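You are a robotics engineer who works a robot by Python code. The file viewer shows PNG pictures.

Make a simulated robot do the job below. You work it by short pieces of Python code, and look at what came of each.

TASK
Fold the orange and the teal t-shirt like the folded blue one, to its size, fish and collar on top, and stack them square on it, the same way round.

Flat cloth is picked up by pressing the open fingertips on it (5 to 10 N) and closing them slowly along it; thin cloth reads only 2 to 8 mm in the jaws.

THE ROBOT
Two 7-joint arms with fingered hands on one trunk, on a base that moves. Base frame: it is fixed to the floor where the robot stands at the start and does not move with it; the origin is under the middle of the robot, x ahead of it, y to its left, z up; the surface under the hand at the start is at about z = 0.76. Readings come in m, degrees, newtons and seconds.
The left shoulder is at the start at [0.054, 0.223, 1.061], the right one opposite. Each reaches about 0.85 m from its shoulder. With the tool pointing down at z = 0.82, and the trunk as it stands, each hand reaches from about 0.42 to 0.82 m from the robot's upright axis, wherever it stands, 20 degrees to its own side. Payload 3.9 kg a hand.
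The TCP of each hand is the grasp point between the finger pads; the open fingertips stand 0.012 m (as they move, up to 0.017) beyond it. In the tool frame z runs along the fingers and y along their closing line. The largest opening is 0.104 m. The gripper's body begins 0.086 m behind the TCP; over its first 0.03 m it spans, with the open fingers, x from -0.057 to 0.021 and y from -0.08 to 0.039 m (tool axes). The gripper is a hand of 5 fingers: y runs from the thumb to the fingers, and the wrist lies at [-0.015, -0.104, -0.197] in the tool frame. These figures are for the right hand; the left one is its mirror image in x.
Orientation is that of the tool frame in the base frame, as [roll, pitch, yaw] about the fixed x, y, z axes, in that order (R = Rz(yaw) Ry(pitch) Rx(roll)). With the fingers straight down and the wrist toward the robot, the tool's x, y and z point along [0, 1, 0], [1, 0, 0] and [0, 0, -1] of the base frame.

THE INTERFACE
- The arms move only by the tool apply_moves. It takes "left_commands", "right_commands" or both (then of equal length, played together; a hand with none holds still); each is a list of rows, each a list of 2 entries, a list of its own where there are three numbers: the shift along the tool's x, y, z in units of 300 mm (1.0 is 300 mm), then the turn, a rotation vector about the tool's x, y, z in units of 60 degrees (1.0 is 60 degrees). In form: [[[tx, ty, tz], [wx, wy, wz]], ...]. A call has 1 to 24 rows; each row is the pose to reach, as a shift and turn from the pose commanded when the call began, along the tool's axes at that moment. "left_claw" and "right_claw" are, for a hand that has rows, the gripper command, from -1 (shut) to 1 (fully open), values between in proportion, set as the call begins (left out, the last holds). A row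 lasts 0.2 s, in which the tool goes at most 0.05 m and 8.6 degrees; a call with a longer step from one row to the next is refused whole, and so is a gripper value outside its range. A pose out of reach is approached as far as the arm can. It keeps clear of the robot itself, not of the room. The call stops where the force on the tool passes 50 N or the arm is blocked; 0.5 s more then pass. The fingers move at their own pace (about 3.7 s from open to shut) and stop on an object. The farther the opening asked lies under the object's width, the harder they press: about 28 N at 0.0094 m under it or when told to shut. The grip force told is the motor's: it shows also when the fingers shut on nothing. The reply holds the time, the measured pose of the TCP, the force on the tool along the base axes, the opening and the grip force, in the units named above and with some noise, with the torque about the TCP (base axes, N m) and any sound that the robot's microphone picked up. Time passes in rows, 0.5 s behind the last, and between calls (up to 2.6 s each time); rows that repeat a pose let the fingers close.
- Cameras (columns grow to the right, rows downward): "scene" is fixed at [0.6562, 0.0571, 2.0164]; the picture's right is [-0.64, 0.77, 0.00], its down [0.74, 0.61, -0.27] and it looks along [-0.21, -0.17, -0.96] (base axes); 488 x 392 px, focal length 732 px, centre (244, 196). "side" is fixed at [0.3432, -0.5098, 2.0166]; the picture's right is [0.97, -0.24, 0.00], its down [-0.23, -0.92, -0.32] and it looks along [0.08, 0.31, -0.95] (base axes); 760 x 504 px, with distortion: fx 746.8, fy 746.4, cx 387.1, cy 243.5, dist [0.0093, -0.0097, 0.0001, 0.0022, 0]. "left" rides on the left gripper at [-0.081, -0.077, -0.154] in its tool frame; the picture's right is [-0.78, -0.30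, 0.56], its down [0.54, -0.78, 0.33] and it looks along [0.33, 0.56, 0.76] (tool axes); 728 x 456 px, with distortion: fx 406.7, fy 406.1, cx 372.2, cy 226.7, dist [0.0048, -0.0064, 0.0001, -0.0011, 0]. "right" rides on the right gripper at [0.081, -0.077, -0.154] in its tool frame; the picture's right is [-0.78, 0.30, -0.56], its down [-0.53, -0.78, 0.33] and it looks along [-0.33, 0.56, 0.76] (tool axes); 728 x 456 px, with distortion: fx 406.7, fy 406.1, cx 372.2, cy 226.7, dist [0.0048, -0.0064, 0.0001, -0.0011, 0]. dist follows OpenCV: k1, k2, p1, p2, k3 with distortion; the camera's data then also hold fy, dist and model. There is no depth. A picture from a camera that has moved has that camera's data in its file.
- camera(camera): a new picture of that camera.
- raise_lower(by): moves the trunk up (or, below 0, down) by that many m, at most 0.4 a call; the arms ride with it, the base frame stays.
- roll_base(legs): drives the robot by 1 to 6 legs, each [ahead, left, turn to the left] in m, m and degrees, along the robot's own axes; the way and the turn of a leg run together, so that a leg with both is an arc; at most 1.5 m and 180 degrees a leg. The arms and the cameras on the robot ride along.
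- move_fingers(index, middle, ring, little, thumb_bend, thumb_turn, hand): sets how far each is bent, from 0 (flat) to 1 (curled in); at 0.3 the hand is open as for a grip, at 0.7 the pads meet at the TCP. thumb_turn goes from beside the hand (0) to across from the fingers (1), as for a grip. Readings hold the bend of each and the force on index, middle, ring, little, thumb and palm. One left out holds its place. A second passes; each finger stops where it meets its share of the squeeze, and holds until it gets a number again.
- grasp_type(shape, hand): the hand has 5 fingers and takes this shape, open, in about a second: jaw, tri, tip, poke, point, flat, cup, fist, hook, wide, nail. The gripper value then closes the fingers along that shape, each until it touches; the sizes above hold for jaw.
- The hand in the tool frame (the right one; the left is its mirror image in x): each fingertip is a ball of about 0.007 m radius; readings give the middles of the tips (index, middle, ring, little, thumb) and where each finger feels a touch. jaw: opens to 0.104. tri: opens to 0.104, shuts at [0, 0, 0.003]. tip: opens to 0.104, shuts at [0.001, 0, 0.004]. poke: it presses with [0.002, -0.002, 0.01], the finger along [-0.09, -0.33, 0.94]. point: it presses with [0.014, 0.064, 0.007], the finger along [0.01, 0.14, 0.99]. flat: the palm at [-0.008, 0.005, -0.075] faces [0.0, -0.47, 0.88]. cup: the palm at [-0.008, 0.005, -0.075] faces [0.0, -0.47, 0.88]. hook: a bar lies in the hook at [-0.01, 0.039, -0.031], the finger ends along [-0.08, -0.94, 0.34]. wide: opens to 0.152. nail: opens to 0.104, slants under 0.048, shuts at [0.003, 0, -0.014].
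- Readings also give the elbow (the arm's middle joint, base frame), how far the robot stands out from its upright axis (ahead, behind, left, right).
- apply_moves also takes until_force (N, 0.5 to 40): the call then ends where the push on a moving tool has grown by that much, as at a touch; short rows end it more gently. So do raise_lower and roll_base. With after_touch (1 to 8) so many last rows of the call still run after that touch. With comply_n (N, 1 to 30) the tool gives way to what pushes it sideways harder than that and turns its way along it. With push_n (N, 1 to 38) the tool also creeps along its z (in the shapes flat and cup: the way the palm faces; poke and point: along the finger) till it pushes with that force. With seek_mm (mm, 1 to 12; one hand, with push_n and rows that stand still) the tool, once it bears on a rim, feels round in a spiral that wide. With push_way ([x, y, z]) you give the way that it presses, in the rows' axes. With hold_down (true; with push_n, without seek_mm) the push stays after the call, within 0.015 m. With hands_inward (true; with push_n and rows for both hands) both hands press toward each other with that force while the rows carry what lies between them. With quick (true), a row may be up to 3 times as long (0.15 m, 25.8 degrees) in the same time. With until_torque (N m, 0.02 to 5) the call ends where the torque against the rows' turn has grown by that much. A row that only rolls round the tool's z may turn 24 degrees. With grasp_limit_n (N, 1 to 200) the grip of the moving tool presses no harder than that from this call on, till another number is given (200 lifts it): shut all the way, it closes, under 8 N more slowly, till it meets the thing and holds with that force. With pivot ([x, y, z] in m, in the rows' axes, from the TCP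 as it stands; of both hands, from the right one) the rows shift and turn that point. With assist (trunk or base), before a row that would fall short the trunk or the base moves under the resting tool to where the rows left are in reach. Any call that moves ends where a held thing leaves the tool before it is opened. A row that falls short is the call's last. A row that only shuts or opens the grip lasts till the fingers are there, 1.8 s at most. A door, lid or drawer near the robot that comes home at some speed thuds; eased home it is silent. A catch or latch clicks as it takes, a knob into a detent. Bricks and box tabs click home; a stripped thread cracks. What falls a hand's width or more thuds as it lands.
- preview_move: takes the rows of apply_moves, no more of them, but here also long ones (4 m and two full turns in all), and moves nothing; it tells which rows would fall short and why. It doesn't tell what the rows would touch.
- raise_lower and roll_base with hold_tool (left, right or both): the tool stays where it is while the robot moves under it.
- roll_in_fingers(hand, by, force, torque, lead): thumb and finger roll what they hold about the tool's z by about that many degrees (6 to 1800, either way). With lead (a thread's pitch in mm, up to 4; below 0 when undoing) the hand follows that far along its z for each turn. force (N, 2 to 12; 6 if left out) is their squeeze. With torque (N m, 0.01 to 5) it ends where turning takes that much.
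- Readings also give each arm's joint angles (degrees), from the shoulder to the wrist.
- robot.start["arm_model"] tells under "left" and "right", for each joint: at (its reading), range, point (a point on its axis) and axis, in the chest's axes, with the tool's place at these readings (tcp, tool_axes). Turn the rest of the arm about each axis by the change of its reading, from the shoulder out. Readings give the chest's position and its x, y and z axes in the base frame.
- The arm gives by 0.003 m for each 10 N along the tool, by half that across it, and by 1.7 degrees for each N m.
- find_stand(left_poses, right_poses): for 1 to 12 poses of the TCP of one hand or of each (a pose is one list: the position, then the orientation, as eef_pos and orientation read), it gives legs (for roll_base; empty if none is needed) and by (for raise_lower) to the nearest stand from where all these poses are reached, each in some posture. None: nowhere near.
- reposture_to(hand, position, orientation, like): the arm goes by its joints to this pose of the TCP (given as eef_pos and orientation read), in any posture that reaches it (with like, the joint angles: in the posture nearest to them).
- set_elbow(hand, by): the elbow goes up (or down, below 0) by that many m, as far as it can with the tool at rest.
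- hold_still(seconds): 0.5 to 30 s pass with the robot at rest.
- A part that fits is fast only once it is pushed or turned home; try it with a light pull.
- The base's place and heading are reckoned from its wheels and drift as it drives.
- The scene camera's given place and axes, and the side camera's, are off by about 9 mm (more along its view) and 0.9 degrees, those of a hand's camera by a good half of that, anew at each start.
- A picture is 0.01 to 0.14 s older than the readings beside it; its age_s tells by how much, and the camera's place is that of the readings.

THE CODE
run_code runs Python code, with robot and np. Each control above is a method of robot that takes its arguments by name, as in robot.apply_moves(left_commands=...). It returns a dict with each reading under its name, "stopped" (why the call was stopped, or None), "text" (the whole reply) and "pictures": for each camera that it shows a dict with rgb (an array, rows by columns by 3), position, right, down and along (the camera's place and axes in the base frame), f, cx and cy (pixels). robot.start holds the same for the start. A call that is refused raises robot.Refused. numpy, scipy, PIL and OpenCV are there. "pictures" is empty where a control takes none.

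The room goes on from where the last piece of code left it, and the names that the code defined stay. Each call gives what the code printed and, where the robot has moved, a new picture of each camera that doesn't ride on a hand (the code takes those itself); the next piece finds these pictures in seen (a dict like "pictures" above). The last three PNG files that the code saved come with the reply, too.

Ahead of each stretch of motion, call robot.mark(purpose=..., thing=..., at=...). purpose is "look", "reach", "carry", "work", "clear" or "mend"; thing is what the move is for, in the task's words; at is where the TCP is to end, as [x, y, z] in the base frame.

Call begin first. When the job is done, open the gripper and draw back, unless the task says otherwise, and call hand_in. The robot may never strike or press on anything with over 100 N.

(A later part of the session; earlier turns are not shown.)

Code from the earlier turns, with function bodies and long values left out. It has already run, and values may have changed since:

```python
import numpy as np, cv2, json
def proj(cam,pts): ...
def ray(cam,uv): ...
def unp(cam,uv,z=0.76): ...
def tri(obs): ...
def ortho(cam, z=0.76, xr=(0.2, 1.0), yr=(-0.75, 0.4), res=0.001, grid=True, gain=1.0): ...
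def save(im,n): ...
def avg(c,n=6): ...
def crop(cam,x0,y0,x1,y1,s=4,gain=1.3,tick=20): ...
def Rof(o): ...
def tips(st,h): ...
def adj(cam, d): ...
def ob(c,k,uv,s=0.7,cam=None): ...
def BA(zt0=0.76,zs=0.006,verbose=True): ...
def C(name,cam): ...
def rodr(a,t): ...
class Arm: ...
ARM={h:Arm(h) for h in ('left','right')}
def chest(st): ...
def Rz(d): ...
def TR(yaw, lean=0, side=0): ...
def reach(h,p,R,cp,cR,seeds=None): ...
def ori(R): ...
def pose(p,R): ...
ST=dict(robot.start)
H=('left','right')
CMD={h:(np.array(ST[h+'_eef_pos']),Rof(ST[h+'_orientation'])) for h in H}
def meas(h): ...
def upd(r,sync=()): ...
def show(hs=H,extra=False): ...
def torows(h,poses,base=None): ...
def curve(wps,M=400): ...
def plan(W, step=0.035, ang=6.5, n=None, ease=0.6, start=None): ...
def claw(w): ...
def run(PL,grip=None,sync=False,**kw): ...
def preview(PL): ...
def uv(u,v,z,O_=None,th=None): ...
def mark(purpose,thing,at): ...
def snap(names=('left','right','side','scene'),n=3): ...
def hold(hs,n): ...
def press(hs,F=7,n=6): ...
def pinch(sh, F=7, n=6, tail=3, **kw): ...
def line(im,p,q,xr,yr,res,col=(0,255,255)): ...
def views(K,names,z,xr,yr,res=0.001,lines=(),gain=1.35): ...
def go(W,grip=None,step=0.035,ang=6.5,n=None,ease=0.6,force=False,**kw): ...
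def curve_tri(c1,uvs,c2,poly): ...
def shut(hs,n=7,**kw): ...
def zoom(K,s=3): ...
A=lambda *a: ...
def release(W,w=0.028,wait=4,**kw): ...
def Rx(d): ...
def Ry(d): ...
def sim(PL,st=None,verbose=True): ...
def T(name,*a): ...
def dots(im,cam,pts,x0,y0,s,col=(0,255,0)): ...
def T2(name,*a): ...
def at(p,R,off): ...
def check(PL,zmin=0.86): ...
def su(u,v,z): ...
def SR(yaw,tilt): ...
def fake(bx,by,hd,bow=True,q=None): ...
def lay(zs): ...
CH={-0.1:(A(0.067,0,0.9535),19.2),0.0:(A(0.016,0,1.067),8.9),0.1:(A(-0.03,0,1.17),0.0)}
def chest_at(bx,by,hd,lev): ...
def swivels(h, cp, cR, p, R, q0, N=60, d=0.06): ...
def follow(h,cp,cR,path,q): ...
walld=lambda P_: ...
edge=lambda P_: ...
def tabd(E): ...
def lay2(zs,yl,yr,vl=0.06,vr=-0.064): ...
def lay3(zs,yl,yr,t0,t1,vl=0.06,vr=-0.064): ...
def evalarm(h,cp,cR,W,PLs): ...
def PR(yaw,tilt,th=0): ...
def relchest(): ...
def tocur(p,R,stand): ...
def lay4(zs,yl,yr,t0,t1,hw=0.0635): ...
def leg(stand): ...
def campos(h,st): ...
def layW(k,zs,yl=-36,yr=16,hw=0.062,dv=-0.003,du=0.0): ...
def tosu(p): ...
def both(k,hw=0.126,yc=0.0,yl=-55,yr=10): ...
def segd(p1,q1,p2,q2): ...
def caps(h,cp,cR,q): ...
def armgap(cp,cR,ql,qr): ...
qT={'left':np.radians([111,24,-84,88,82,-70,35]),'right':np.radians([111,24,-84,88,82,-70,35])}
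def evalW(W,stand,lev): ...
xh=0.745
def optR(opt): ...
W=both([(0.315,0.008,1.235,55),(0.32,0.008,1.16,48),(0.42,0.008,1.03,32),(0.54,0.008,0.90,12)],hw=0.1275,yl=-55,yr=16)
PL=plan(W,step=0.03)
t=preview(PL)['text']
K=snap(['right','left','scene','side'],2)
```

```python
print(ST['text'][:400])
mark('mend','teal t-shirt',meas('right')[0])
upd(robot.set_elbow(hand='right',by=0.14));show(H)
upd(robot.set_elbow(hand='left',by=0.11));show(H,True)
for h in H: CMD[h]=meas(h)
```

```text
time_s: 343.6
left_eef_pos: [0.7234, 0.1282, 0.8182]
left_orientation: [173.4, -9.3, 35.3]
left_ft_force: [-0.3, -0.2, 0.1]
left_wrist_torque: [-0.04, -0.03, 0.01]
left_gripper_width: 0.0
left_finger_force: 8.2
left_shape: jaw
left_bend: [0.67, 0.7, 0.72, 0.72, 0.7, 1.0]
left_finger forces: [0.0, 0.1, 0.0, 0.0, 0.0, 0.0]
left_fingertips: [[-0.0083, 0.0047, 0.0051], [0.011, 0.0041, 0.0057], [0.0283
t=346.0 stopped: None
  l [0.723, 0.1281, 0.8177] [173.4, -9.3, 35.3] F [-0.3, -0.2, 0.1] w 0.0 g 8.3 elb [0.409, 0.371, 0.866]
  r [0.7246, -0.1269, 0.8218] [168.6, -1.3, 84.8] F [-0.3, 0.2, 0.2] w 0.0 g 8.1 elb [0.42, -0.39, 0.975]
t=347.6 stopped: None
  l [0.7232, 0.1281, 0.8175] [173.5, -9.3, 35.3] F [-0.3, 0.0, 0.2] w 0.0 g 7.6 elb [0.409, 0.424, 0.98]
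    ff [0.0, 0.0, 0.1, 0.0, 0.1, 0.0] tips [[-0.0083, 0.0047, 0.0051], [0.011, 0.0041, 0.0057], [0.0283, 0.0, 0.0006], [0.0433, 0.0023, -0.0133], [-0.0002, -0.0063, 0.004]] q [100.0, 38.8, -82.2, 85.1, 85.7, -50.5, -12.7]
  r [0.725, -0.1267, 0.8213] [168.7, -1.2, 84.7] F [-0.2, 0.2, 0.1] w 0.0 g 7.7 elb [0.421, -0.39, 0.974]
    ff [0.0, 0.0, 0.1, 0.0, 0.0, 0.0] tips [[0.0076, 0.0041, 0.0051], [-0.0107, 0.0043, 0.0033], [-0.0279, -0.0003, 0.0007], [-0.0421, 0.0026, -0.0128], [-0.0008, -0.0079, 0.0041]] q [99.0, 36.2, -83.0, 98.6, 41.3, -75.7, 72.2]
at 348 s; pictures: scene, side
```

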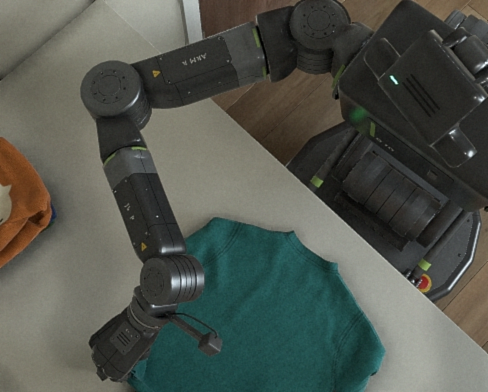

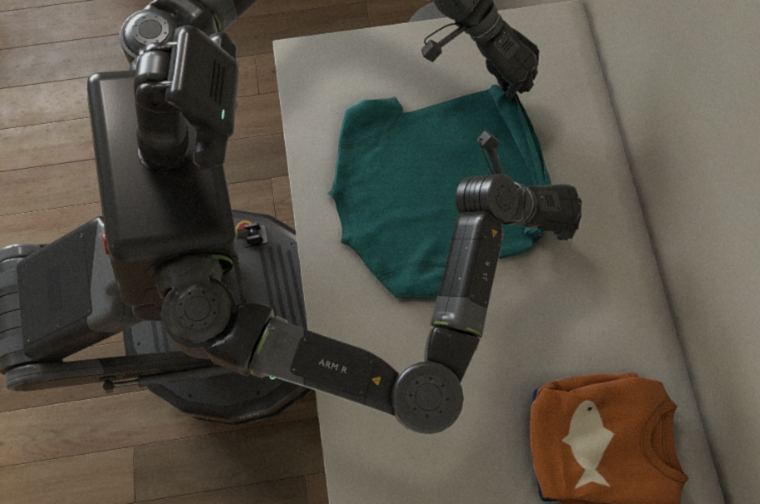

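```python
c0,cR0=relchest();CH['now']=(c0,np.degrees(np.arcsin(-cR0[2,0])));print(CH['now'])
qT={h:np.radians(ST[h+'_joint angles']) for h in H}
def optL2(xg):
    return {'right':[(A(0.445,0.165,0.777),TR(80)),(A(0.445,0.07,0.875),TR(85,15)),(A(0.445,-0.03,0.79),TR(90,30))],'left':[(A(xg,0.13,0.79),PR(-62,8)),(A(xg,0.09,0.84),PR(-65,8)),(A(xg,0.04,0.79),PR(-70,8)@Rx(10))]}
def optR2(xg):
    return {'left':[(A(0.45,-0.195,0.777),TR(-80)),(A(0.45,-0.11,0.875),TR(-85,15)),(A(0.45,-0.01,0.80),TR(-90,30))],'right':[(A(xg,-0.14,0.775),TR(75)),(A(xg,-0.09,0.84),PR(72,5)),(A(xg,-0.03,0.79),PR(72,8)@Rx(10))]}
def optR1(xg):
    return {'right':[(A(0.45,-0.195,0.777),TR(90)),(A(0.45,-0.11,0.875),TR(90,-5)),(A(0.45,-0.01,0.80),TR(90,-15))],'left':[(A(xg,-0.14,0.775),TR(-70)),(A(xg,-0.09,0.84),TR(-75,15)),(A(xg,-0.03,0.79),TR(-80,30))]}
for lev in('now',-0.1):
    for nm,f in(('L2',optL2),('R2',optR2),('R1',optR1)):
        print(lev,nm,evalW(f(0.763),tuple(ST['robot x, y, heading']),lev))
```

```text
(array([ 0.04529274, -0.00215811,  1.0049    ]), np.float64(14.300058375551142))
now L2 errL 0.000 errR 0.000 gap 0.119 ez 0.96 0.91 q4 48..64 108..128
now R2 errL 0.000 errR 0.000 gap 0.080 ez 0.90 0.97 q4 98..124 40..52
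now R1 errL 0.020 errR 0.000 gap 0.146 ez 0.92 0.98 q4 5..38 119..125
-0.1 L2 errL 0.000 errR 0.000 gap 0.119 ez 0.93 0.87 q4 56..71 112..132
-0.1 R2 errL 0.000 errR 0.000 gap 0.075 ez 0.86 0.93 q4 101..129 51..58
-0.1 R1 errL 0.005 errR 0.000 gap 0.146 ez 0.88 0.94 q4 11..51 121..128
at 348 s; pictures: none, as the robot has not moved
```

```python
W={'left':[(A(0.748,0.129,0.812),PR(-57,12)),(A(0.762,0.129,0.790),PR(-60,10))],'right':[(A(0.750,-0.127,0.814),PR(-12,12)),(A(0.765,-0.127,0.790),PR(-22,10))]}
PL=plan(W,step=0.015,ang=5);check(PL,0.88)
mark('work','teal t-shirt',W['right'][-1][0])
go(W,step=0.015,ang=5);show(H,True)
K=snap(['right','left','scene','side'],2)
save(np.clip(np.hstack([K['left']['rgb'],K['right']['rgb']])*1.5,0,255).astype(np.uint8),'c.png')
save(views(K,['scene','side'],0.765,(0.32,0.84),(-0.28,0.28),0.0007,gain=1.7),'b.png')
```

```text
left elbow min z 0.963 min y 0.388 end [0.433 0.388 0.963] wrist end [0.713 0.198 0.937] minz 0.937 q [ 97.  31. -80.  68.  94. -52. -31.] err 0.0000
right elbow min z 0.958 min y -0.385 end [ 0.446 -0.343  0.958] wrist end [ 0.668 -0.114  0.929] minz 0.929 q [ 96.  27. -83.  84.  38. -80.  83.] err 0.0002
t=349.8 stopped: None
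  l [0.762, 0.1288, 0.7904] [174.7, -8.7, 30.7] F [-0.2, -0.1, 0.2] w 0.0 g 7.9 elb [0.429, 0.389, 0.963]
    ff [0.1, 0.0, 0.0, 0.0, 0.0, 0.0] tips [[-0.0083, 0.0047, 0.0051], [0.011, 0.0041, 0.0057], [0.0283, 0.0, 0.0006], [0.0433, 0.0023, -0.0133], [-0.0002, -0.0063, 0.004]] q [96.5, 31.6, -79.4, 68.9, 93.4, -52.2, -30.3]
  r [0.7649, -0.1272, 0.7898] [170.5, -3.7, 68.5] F [-0.6, 0.3, -0.1] w 0.0 g 7.8 elb [0.444, -0.345, 0.96]
    ff [0.1, 0.0, 0.1, 0.1, 0.0, 0.0] tips [[0.0064, 0.0034, 0.0036], [-0.0107, 0.0043, 0.0033], [-0.0279, -0.0003, 0.0007], [-0.0421, 0.0026, -0.0128], [-0.0008, -0.0079, 0.0041]] q [96.6, 27.2, -83.9, 84.3, 37.6, -80.4, 83.2]
at 350 s; pictures: scene, side, c.png, b.png
```

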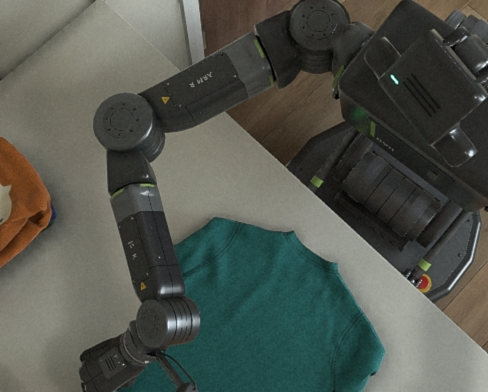

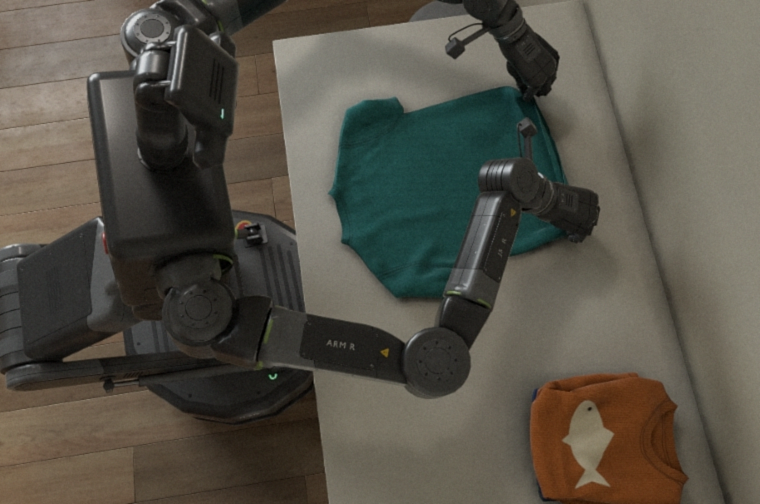

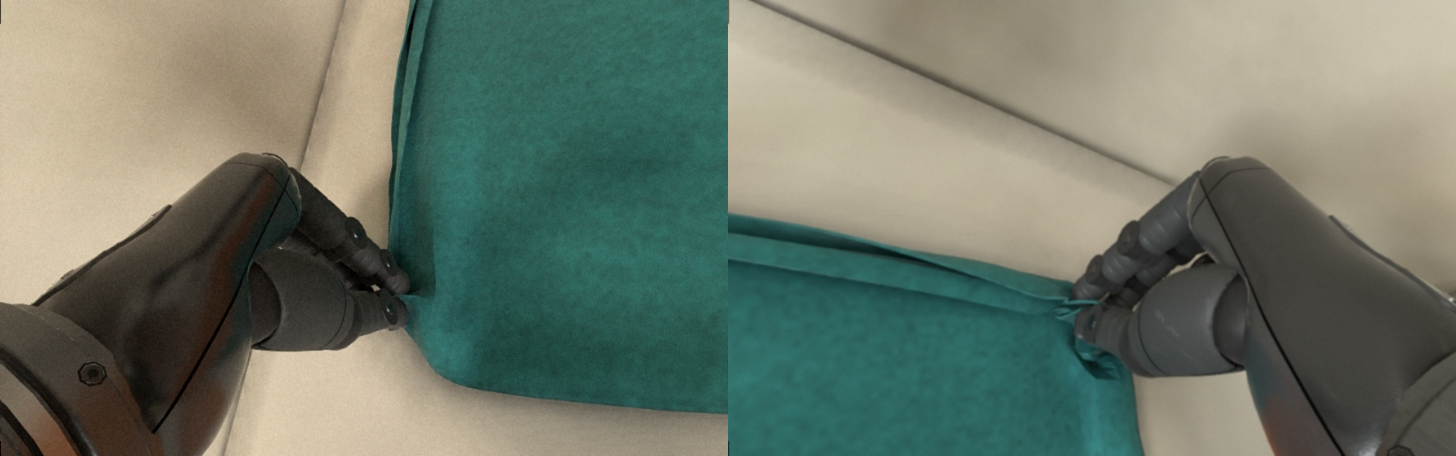

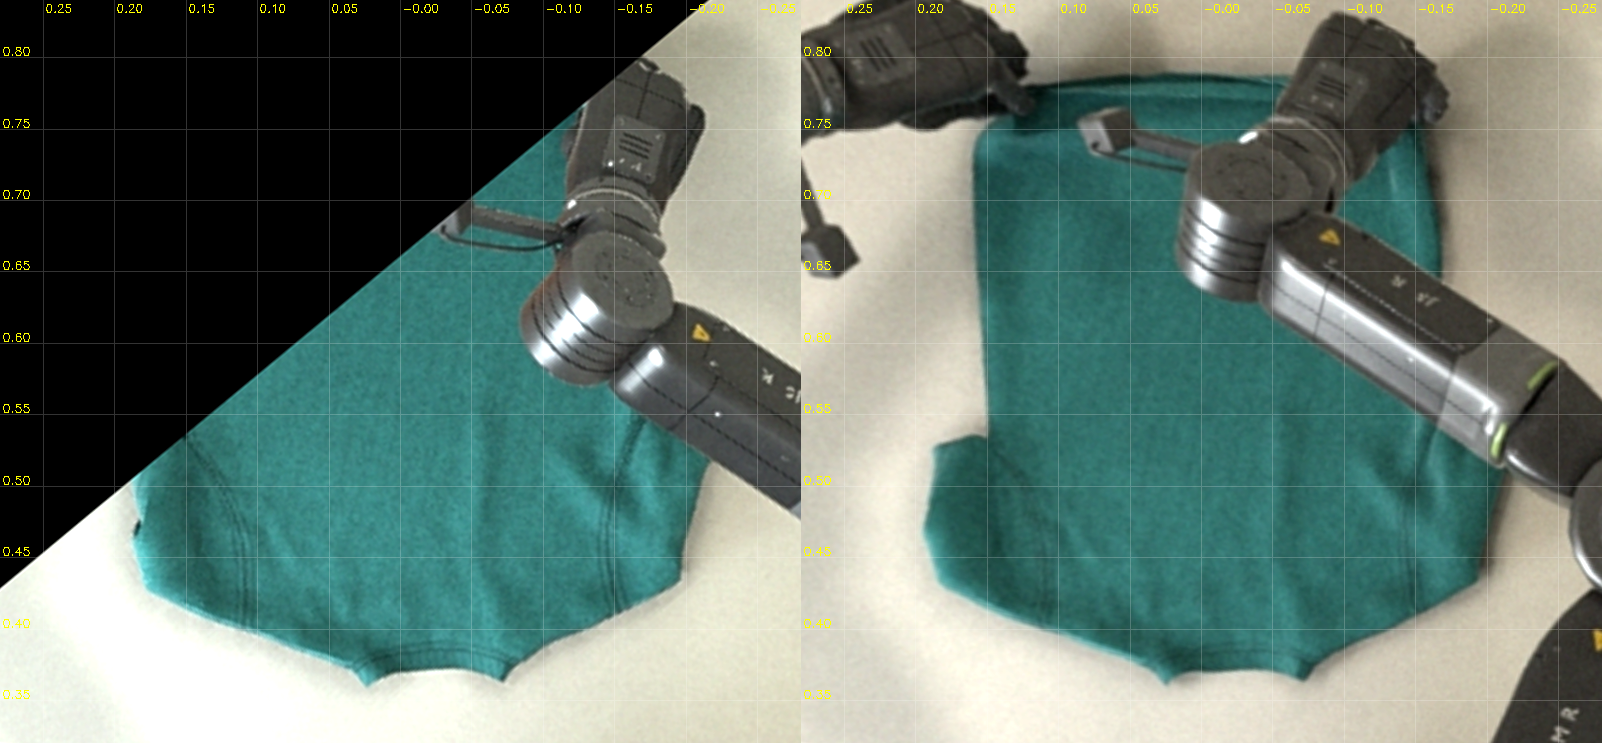

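```python
W={'left':[(A(0.777,0.130,0.787),PR(-60,10))],'right':[(A(0.781,-0.129,0.786),PR(-24,10))]}
go(W,n=3,ease=0.4);show(H)
W={'right':[(A(0.797,-0.138,0.815),PR(-22,12)),(A(0.74,-0.10,0.885),PR(0,10)),(A(0.56,0.06,0.89),TR(50,3)),(A(0.46,0.15,0.86),TR(80))]}
PL=plan(W,step=0.035);o=check(PL,0.88)
cp,cR=chest(ST);print(min(armgap(cp,cR,np.radians(ST['left_joint angles']),np.radians(q)) for q in o['right'][2]))
mark('reach','teal t-shirt',W['right'][-1][0])
release(W,w=0.028,wait=4,step=0.035);show(H,True)
K=snap(['right','left','scene','side'],3)
save(np.clip(np.hstack([K['left']['rgb'],K['right']['rgb']])*1.5,0,255).astype(np.uint8),'c.png')
save(views(K,['scene','side'],0.765,(0.32,0.84),(-0.28,0.28),0.0007,gain=1.7),'b.png')
```

```text
t=351.1 stopped: None
  l [0.777, 0.13, 0.7871] [174.7, -8.6, 30.6] F [-0.3, -0.8, 0.1] w 0.0 g 7.6 elb [0.436, 0.376, 0.96]
  r [0.7816, -0.1294, 0.7864] [170.5, -4.0, 66.5] F [-0.7, 0.3, 0.0] w 0.0 g 8.0 elb [0.448, -0.333, 0.958]
right elbow min z 0.959 min y -0.371 end [ 0.473 -0.251  0.993] wrist end [0.462 0.077 1.013] minz 0.928 q [103.  10. -77. 107.  81. -67.  18.] err 0.0000
0.0637434754038501
t=358.6 stopped: None
  l [0.777, 0.1308, 0.7871] [174.7, -8.7, 30.7] F [-0.4, 0.3, 0.1] w 0.0 g 7.9 elb [0.436, 0.375, 0.961]
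    ff [0.0, 0.0, 0.0, 0.0, 0.1, 0.1] tips [[-0.0083, 0.0047, 0.0051], [0.0116, 0.0025, 0.0065], [0.0283, 0.0, 0.0006], [0.0433, 0.0023, -0.0133], [-0.0002, -0.0063, 0.004]] q [96.1, 29.0, -78.4, 63.1, 94.8, -52.9, -34.3]
  r [0.4599, 0.1498, 0.859] [180.0, 0.3, 170.0] F [-0.2, -0.5, 0.2] w 0.0279 g 0.1 elb [0.471, -0.252, 0.994]
    ff [0.0, 0.0, 0.0, 0.1, 0.0, 0.0] tips [[0.0057, 0.0208, 0.0041], [-0.0103, 0.0209, 0.0037], [-0.0285, 0.0214, 0.0013], [-0.0414, 0.0231, -0.0123], [0.0, -0.0216, 0.0029]] q [102.6, 10.4, -77.4, 107.5, 80.6, -66.9, 18.5]
at 359 s; pictures: scene, side, c.png, b.png
```

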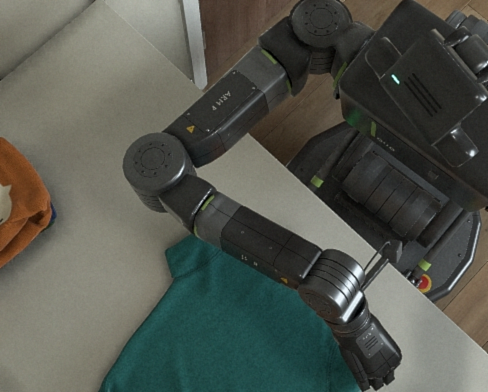

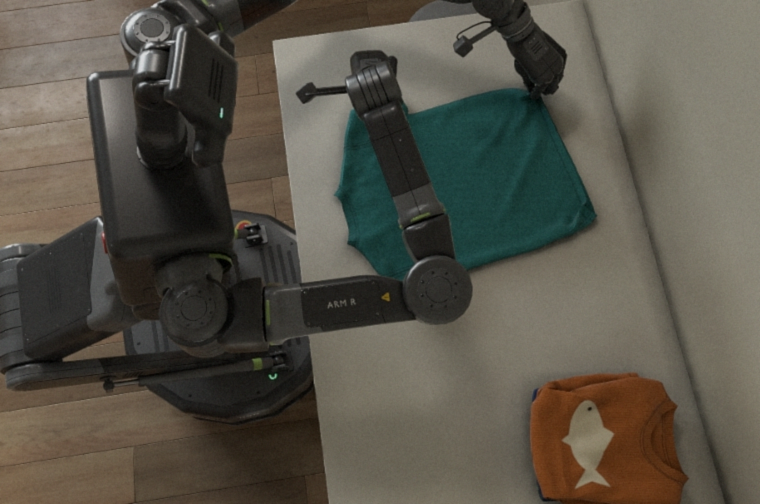

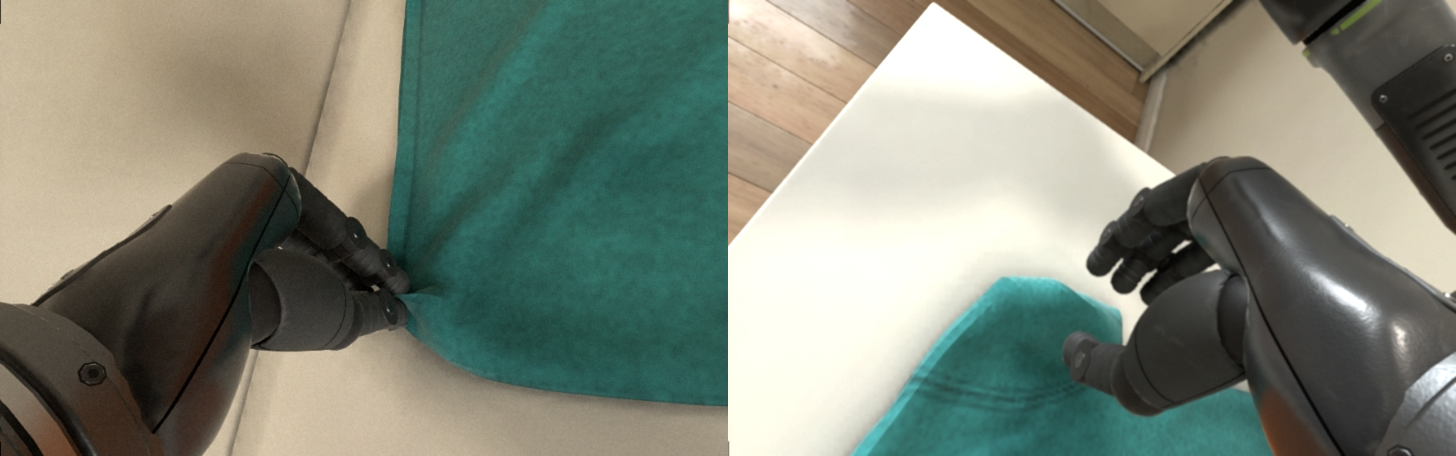

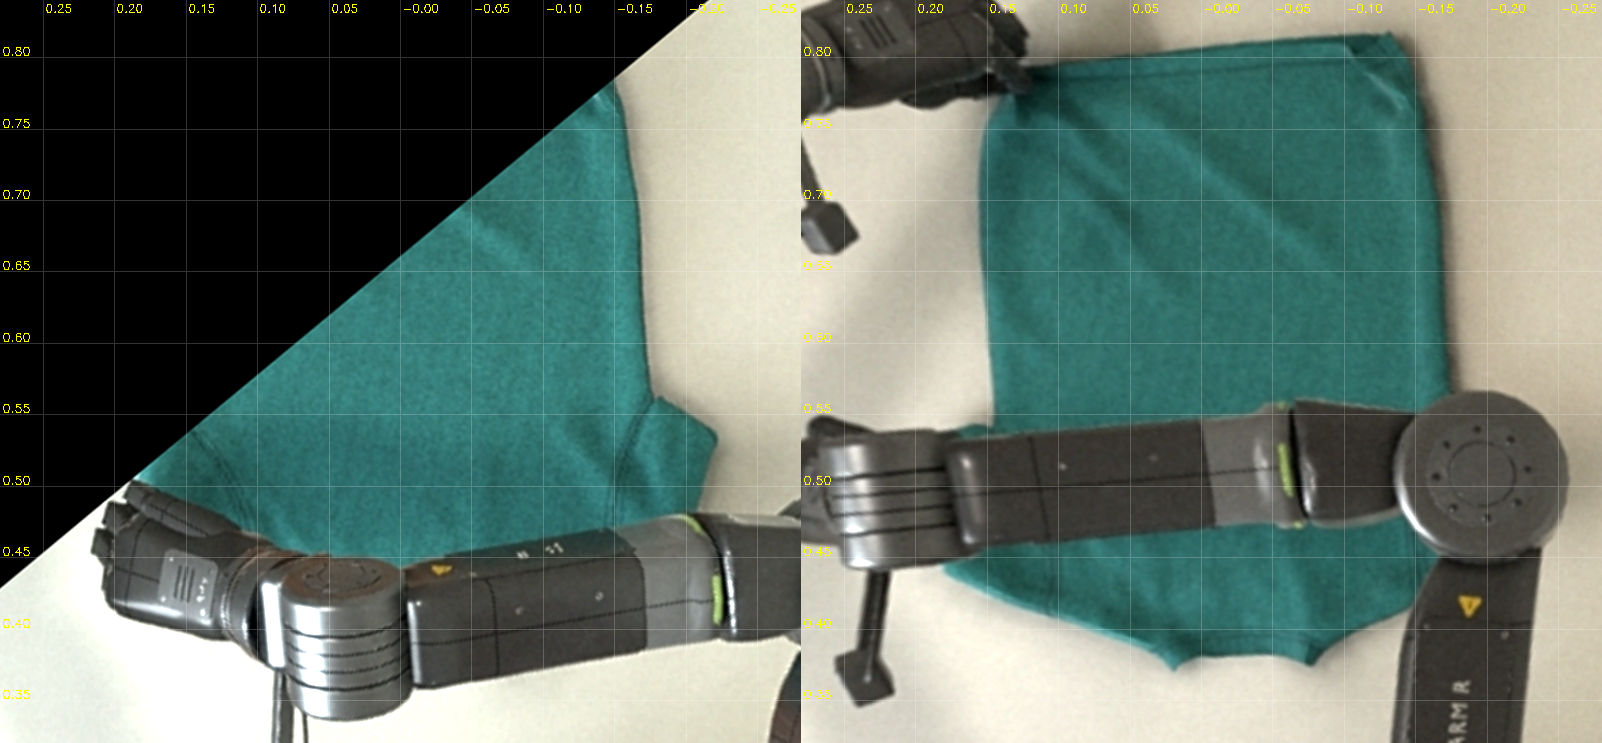

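```python
C0=np.array([0.3735,-0.0295]);CT=5.0
def cv(s,v,z): return uv(s,v,z,C0,CT)
def tocv(p): return np.round((np.atleast_2d(p)-np.r_[C0,0])@Rz(CT),3)
save(np.hstack([views(K,['right'],0.768,(0.38,0.58),(0.06,0.24),0.00025,gain=1.2),cv2.resize(crop(K['right'],200,240,420,420,s=4,gain=1.2),(978,800))]),'b.png')
print(tocv(unp(K['right'],[(274,277),(326,278),(392,312),(190,375)],0.768)))
print(tocv(unp(K['side'],[(334,193),(346,243),(597,217),(585,190),(545,105)],0.763)))
print(tocv(meas('left')[0]))
```

```text
[[0.08  0.201 0.768]
 [0.117 0.21  0.768]
 [0.176 0.199 0.768]
 [0.046 0.136 0.768]]
[[ 0.003  0.053  0.763]
 [-0.005 -0.046  0.763]
 [ 0.434 -0.144  0.763]
 [ 0.435 -0.089  0.763]
 [ 0.433  0.095  0.763]]
[[0.416 0.125 0.787]]
at 359 s; pictures: b.png
```

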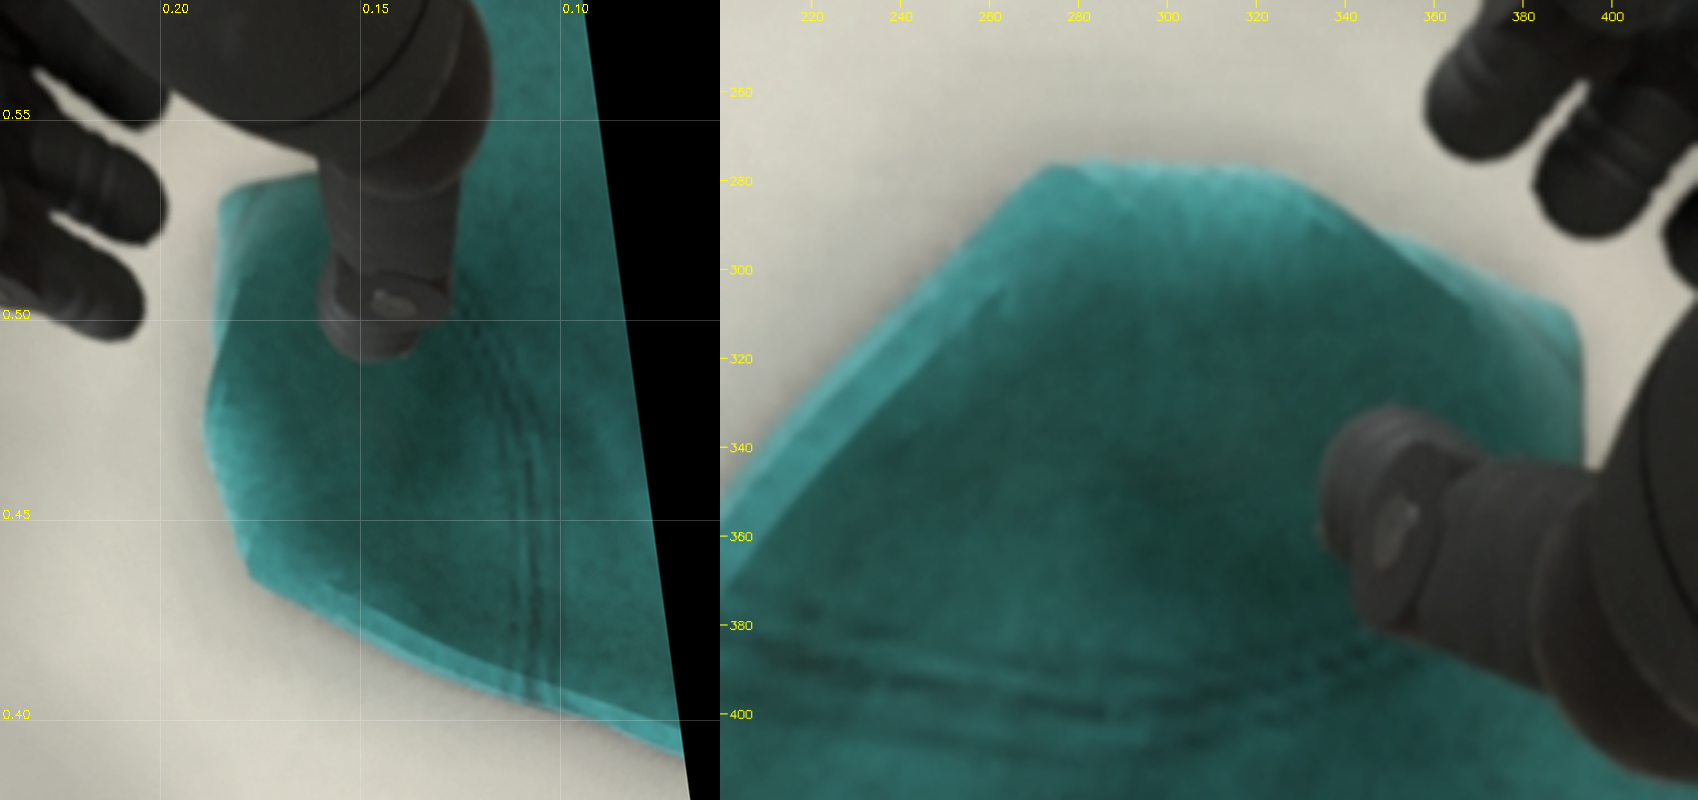

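```python
Rg=TR(100,-10);g=A(0.453,0.1715,0.7765)
W={'right':[(g+A(0,0.001,0.03),TR(97,-8)),(g,Rg)]}
PL=plan(W,step=0.018);check(PL,0.88)
mark('reach','teal t-shirt',g)
go(W,step=0.018);press(['right'],5,4);show(['right'],True)
K=snap(['right'],1);i1=crop(K['right'],250,200,470,400,s=4,gain=1.3)
CMD['right']=(meas('right')[0],Rg)
mark('work','teal t-shirt',g)
pinch({'right':-0.004},F=5,n=6,tail=2,grasp_limit_n=8);show(['right'],True)
K=snap(['right'],1);save(np.hstack([i1,crop(K['right'],250,200,470,400,s=4,gain=1.3)]),'a.png')
```

```text
right elbow min z 0.962 min y -0.245 end [ 0.473 -0.195  0.962] wrist end [0.475 0.131 0.94 ] minz 0.940 q [ 97.   1. -85.  94.  87. -69.  -8.] err 0.0001
t=361.4 stopped: None
  r [0.4529, 0.1717, 0.7747] [-170.3, 0.4, -170.1] F [-0.1, 1.0, 5.6] w 0.0282 g 0.1 elb [0.471, -0.198, 0.961]
    ff [5.1, 0.4, 0.1, 0.0, 0.1, 0.0] tips [[0.0057, 0.0208, 0.0041], [-0.0103, 0.0209, 0.0037], [-0.0285, 0.0214, 0.0013], [-0.0414, 0.0231, -0.0123], [0.0, -0.0216, 0.0029]] q [97.4, 0.9, -84.7, 94.2, 86.7, -68.5, -7.6]
t=365.6 stopped: None
  r [0.454, 0.1679, 0.7733] [-170.1, 0.4, -170.1] F [0.1, 1.3, 4.4] w 0.0 g 8.7 elb [0.471, -0.201, 0.96]
    ff [3.0, 0.4, 0.0, 0.0, 0.0, 0.0] tips [[0.0057, 0.0057, 0.0054], [-0.0107, 0.0031, 0.0065], [-0.0285, 0.001, 0.0004], [-0.0431, 0.002, -0.0121], [0.0014, -0.0097, 0.0047]] q [97.2, 1.5, -84.7, 94.6, 86.6, -68.6, -7.7]
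at 366 s; pictures: scene, side, a.png
```

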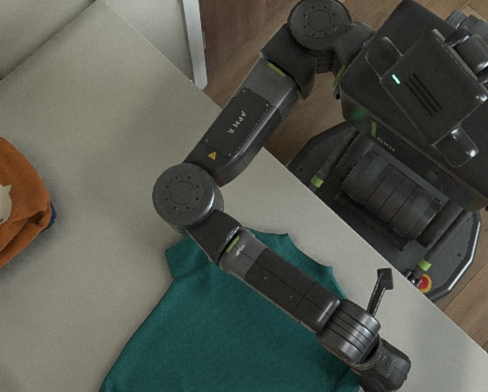

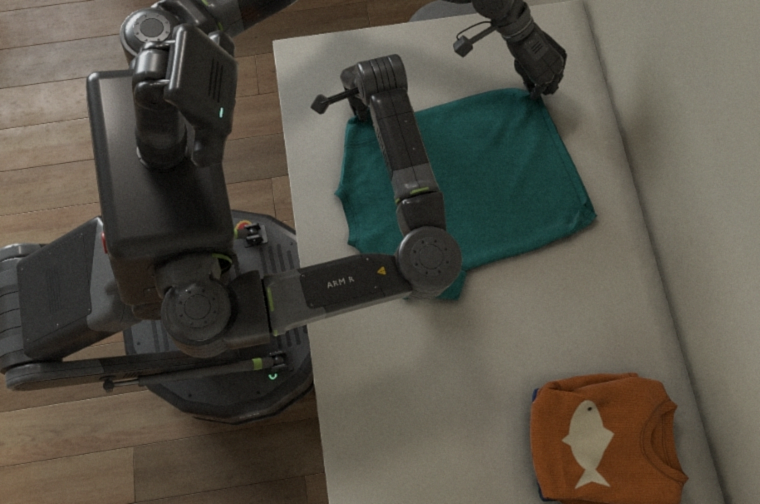

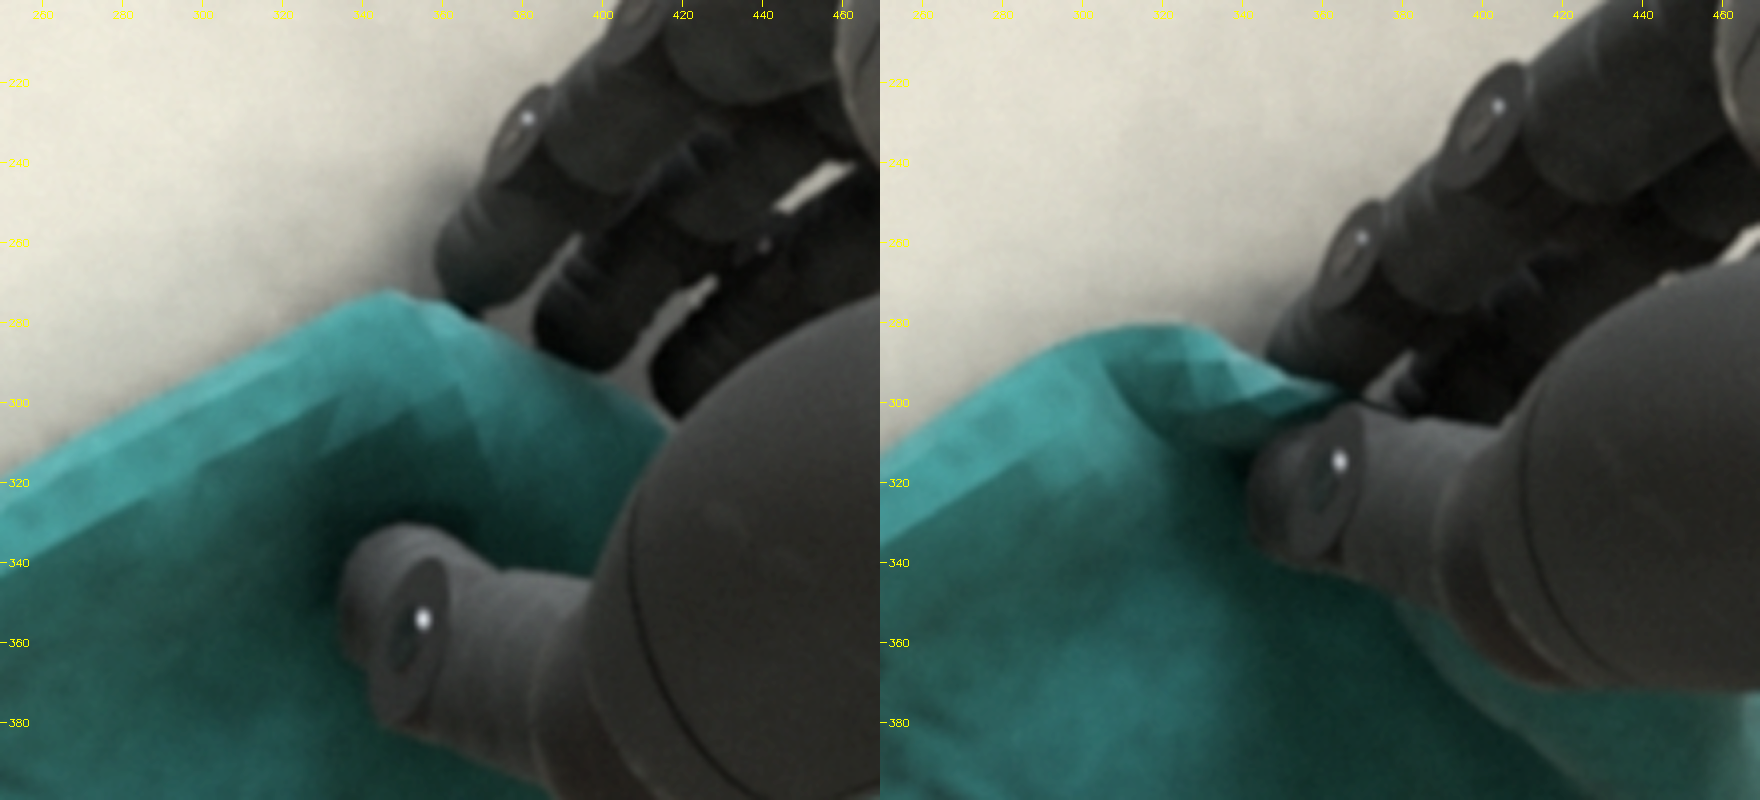

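```python
def LR(yaw,lean,tilt): return Ry(-tilt)@TR(yaw,lean)
sR=0.0975;sL=0.415
W={'right':[(cv(sR,0.170,0.822),TR(99,-3)),(cv(sR,0.115,0.860),TR(96,10)),(cv(sR,0.055,0.848),TR(94,20)),(cv(sR,0.012,0.810),TR(92,27)),(cv(sR,0.001,0.792),TR(92,28))],
   'left':[(cv(sL,0.114,0.808),LR(-62,0,10)),(cv(sL,0.09,0.828),LR(-65,-2,11)),(cv(sL,0.066,0.823),LR(-68,-4,12)),(cv(sL,0.050,0.804),LR(-70,-6,13)),(cv(sL,0.045,0.791),LR(-70,-6,13))]}
PL=plan(W,step=0.02,ang=5);o=check(PL,0.88);print(min(armgap(cp,cR,np.radians(a),np.radians(b)) for a,b in zip(o['left'][2],o['right'][2])))
if min(o[h][0][:,2].min() for h in H)>0.875:
    mark('work','teal t-shirt',W['right'][-1][0])
    go(W,step=0.02,ang=5);show(H,True)
    K=snap(['right','left','scene','side'],2)
    save(np.clip(np.hstack([K['left']['rgb'],K['right']['rgb']])*1.4,0,255).astype(np.uint8),'c.png')
    LN=[(cv(0,v,0),cv(0.44,v,0)) for v in(0.085,0,-0.085)]
    save(views(K,['scene','side'],0.770,(0.32,0.84),(-0.28,0.28),0.0007,lines=LN,gain=1.7),'b.png')
```

```text
right elbow min z 0.870 min y -0.454 end [ 0.327 -0.454  0.87 ] wrist end [ 0.49  -0.154  0.894] minz 0.894 q [ 66.  51. -59. 119. 110. -47. -45.] err 0.0001
left elbow min z 0.960 min y 0.296 end [0.466 0.296 0.974] wrist end [0.742 0.108 0.946] minz 0.937 q [100.  14. -81.  51.  94. -58. -41.] err 0.0002
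!! elbow low right [ 0.327 -0.454  0.87 ]
0.10077562424487539
at 366 s; pictures: none, as the robot has not moved
```

```python
W['right']=[(cv(sR,0.170,0.822),TR(99,-5)),(cv(sR,0.115,0.860),TR(96,4)),(cv(sR,0.055,0.848),TR(94,12)),(cv(sR,0.012,0.810),TR(92,18)),(cv(sR,0.002,0.792),TR(92,19))]
PL=plan(W,step=0.02,ang=5);o=check(PL,0.88)
if min(o[h][0][:,2].min() for h in H)>0.885:
    mark('work','teal t-shirt',W['right'][-1][0])
    go(W,step=0.02,ang=5);show(H,True)
    K=snap(['right','left','scene','side'],2)
    save(np.clip(np.hstack([K['left']['rgb'],K['right']['rgb']])*1.4,0,255).astype(np.uint8),'c.png')
    LN=[(cv(0,v,0),cv(0.44,v,0)) for v in(0.085,0,-0.085)]
    save(views(K,['scene','side'],0.770,(0.32,0.84),(-0.28,0.28),0.0007,lines=LN,gain=1.7),'b.png')
```

```text
right elbow min z 0.893 min y -0.445 end [ 0.351 -0.445  0.893] wrist end [ 0.49  -0.136  0.914] minz 0.914 q [ 75.  49. -65. 120. 102. -51. -34.] err 0.0002
left elbow min z 0.960 min y 0.296 end [0.466 0.296 0.974] wrist end [0.742 0.108 0.946] minz 0.937 q [100.  14. -81.  51.  94. -58. -41.] err 0.0002
t=370.2 stopped: None
  l [0.7833, 0.0511, 0.791] [-178.6, -12.0, 20.6] F [-0.1, 0.5, 0.2] w 0.0 g 8.2 elb [0.464, 0.297, 0.976]
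    ff [0.1, 0.0, 0.1, 0.0, 0.1, 0.1] tips [[-0.0083, 0.0047, 0.0051], [0.0116, 0.0025, 0.0065], [0.0283, 0.0, 0.0006], [0.0433, 0.0023, -0.0133], [-0.0002, -0.0063, 0.004]] q [100.0, 14.6, -81.1, 51.4, 94.0, -58.0, -40.3]
  r [0.4713, -0.021, 0.7911] [161.0, 0.3, -177.9] F [-0.4, -0.3, 0.4] w 0.0 g 7.3 elb [0.351, -0.447, 0.891]
    ff [0.1, 0.1, 0.0, 0.0, 0.0, 0.0] tips [[0.0057, 0.0057, 0.0054], [-0.0107, 0.0031, 0.0065], [-0.0285, 0.001, 0.0004], [-0.0431, 0.002, -0.0121], [0.0014, -0.0097, 0.0047]] q [74.7, 48.7, -64.7, 120.4, 102.0, -51.7, -33.3]
at 370 s; pictures: scene, side, c.png, b.png
```

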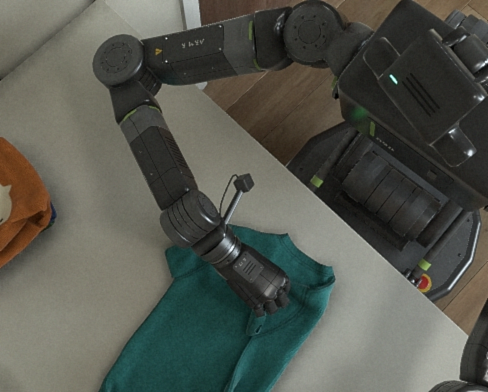

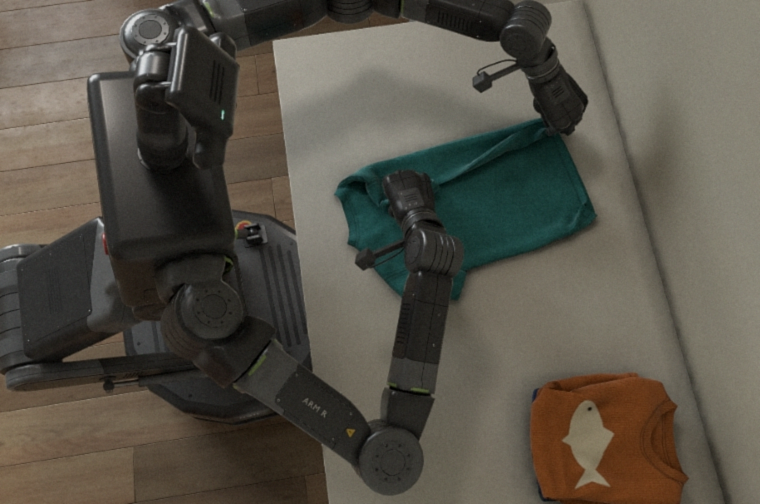

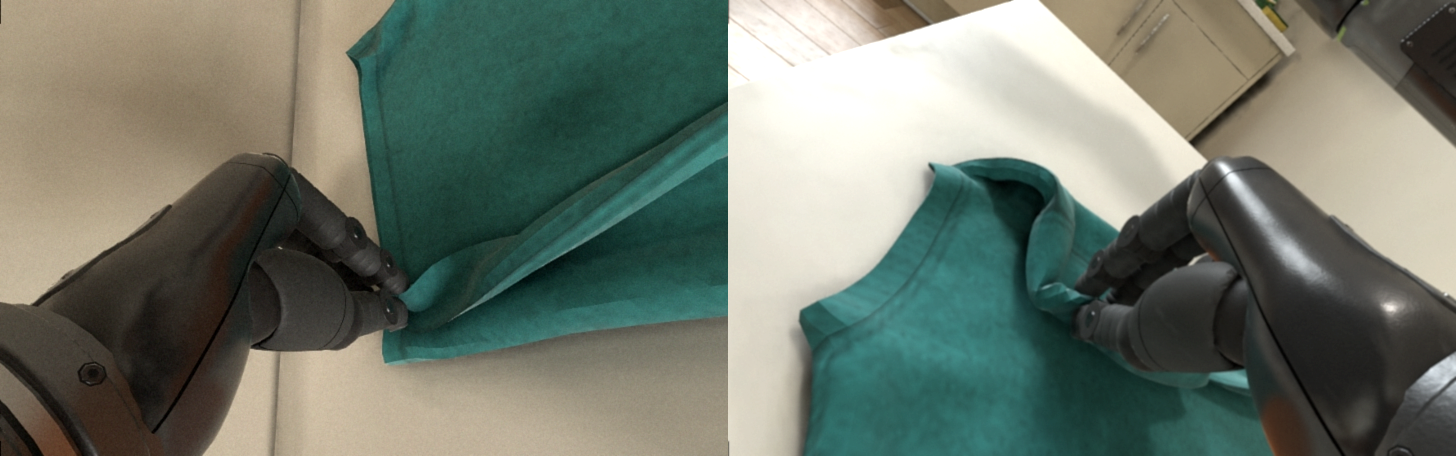

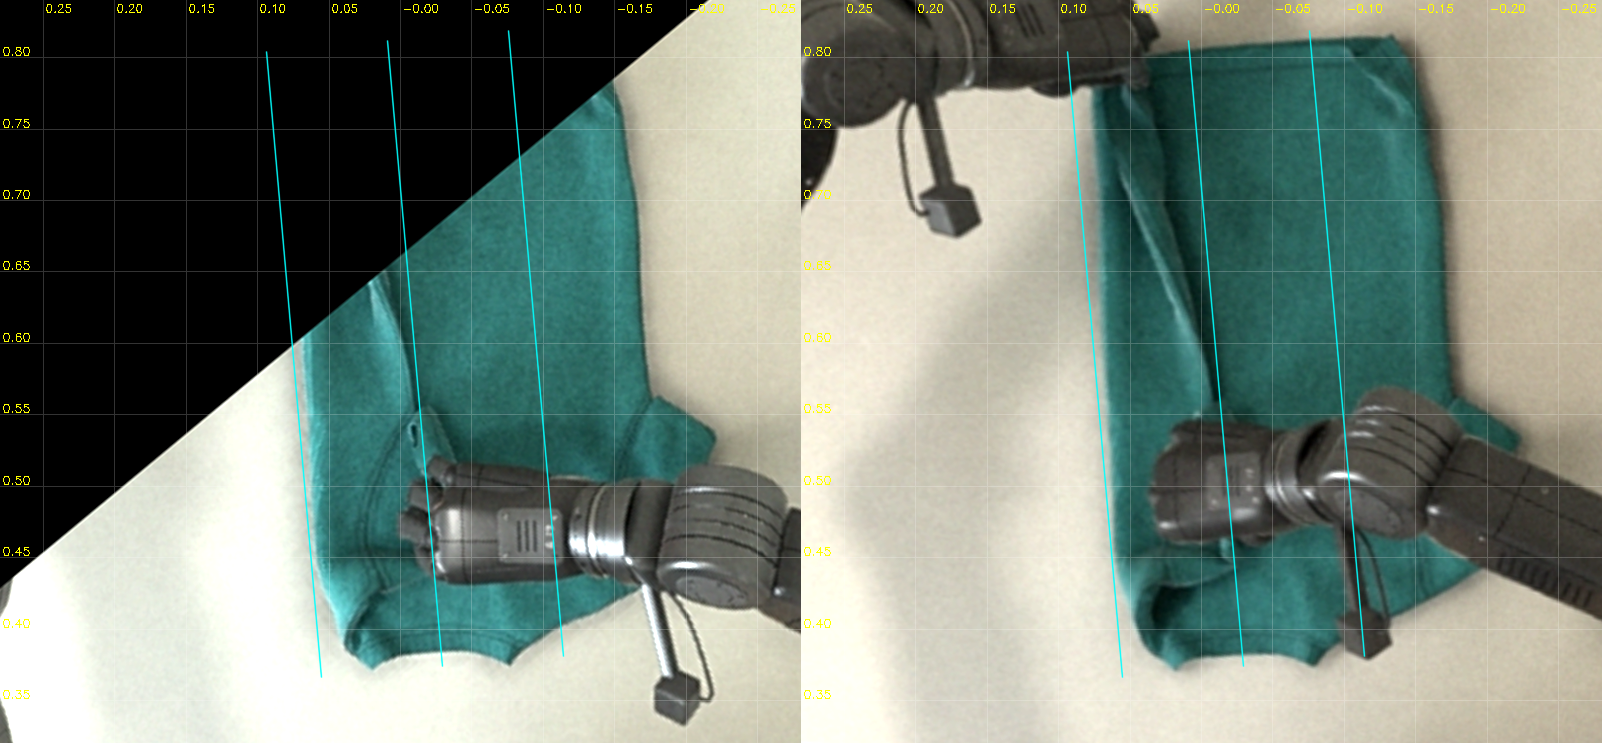

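```python
W={'right':[(cv(sR,0.009,0.790),TR(92,19))],'left':[(cv(sL+0.002,0.055,0.796),LR(-70,-2,12))]}
go(W,n=3,ease=0.4)
W={'right':[(cv(sR,0.0,0.803),TR(92,17)),(cv(sR,-0.025,0.835),TR(90,10)),(cv(sR+0.02,-0.06,0.88),TR(80,2))],
   'left':[(cv(sL,0.025,0.800),LR(-70,0,12)),(cv(sL,-0.005,0.815),LR(-68,2,12)),(cv(sL-0.02,-0.01,0.87),LR(-62,3,10))]}
PL=plan(W,step=0.02,ang=5);o=check(PL,0.88)
mark('clear','teal t-shirt',W['right'][-1][0])
release(W,w={'right':0.028,'left':0.032},wait=5,step=0.02);show(H,True)
K=snap(['right','left','scene','side'],2)
save(np.clip(np.hstack([K['left']['rgb'],K['right']['rgb']])*1.4,0,255).astype(np.uint8),'c.png')
save(views(K,['scene','side'],0.770,(0.32,0.84),(-0.28,0.28),0.0007,lines=LN,gain=1.7),'b.png')
```

```text
right elbow min z 0.890 min y -0.451 end [ 0.373 -0.45   0.97 ] wrist end [ 0.497 -0.157  1.031] minz 0.915 q [ 95.  50. -64. 119. 102. -71. -11.] err 0.0002
left elbow min z 0.968 min y 0.279 end [0.467 0.297 1.003] wrist end [0.718 0.072 1.013] minz 0.946 q [105.  14. -79.  59.  92. -55. -23.] err 0.0002
t=375.7 stopped: None
  l [0.7678, -0.0054, 0.8704] [172.4, -9.0, 28.5] F [-0.2, 0.4, 0.2] w 0.0301 g 0.1 elb [0.464, 0.298, 1.004]
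    ff [0.0, 0.0, 0.1, 0.0, 0.0, 0.0] tips [[-0.0064, 0.0229, 0.0038], [0.0117, 0.0241, 0.0038], [0.0284, 0.0248, -0.0002], [0.0419, 0.0263, -0.0119], [0.0003, -0.0239, 0.0026]] q [104.7, 14.7, -79.1, 59.8, 91.8, -54.8, -22.4]
  r [0.4958, -0.0812, 0.8795] [177.8, 0.0, 170.1] F [-0.2, -0.3, 0.2] w 0.0268 g 0.0 elb [0.369, -0.452, 0.972]
    ff [0.0, 0.0, 0.0, 0.1, 0.0, 0.1] tips [[0.0059, 0.0214, 0.0039], [-0.0114, 0.0211, 0.0037], [-0.027, 0.0218, -0.0006], [-0.0427, 0.0221, -0.0113], [0.0005, -0.0222, 0.0031]] q [95.4, 50.0, -64.0, 119.5, 101.8, -71.0, -10.9]
at 376 s; pictures: scene, side, c.png, b.png
```

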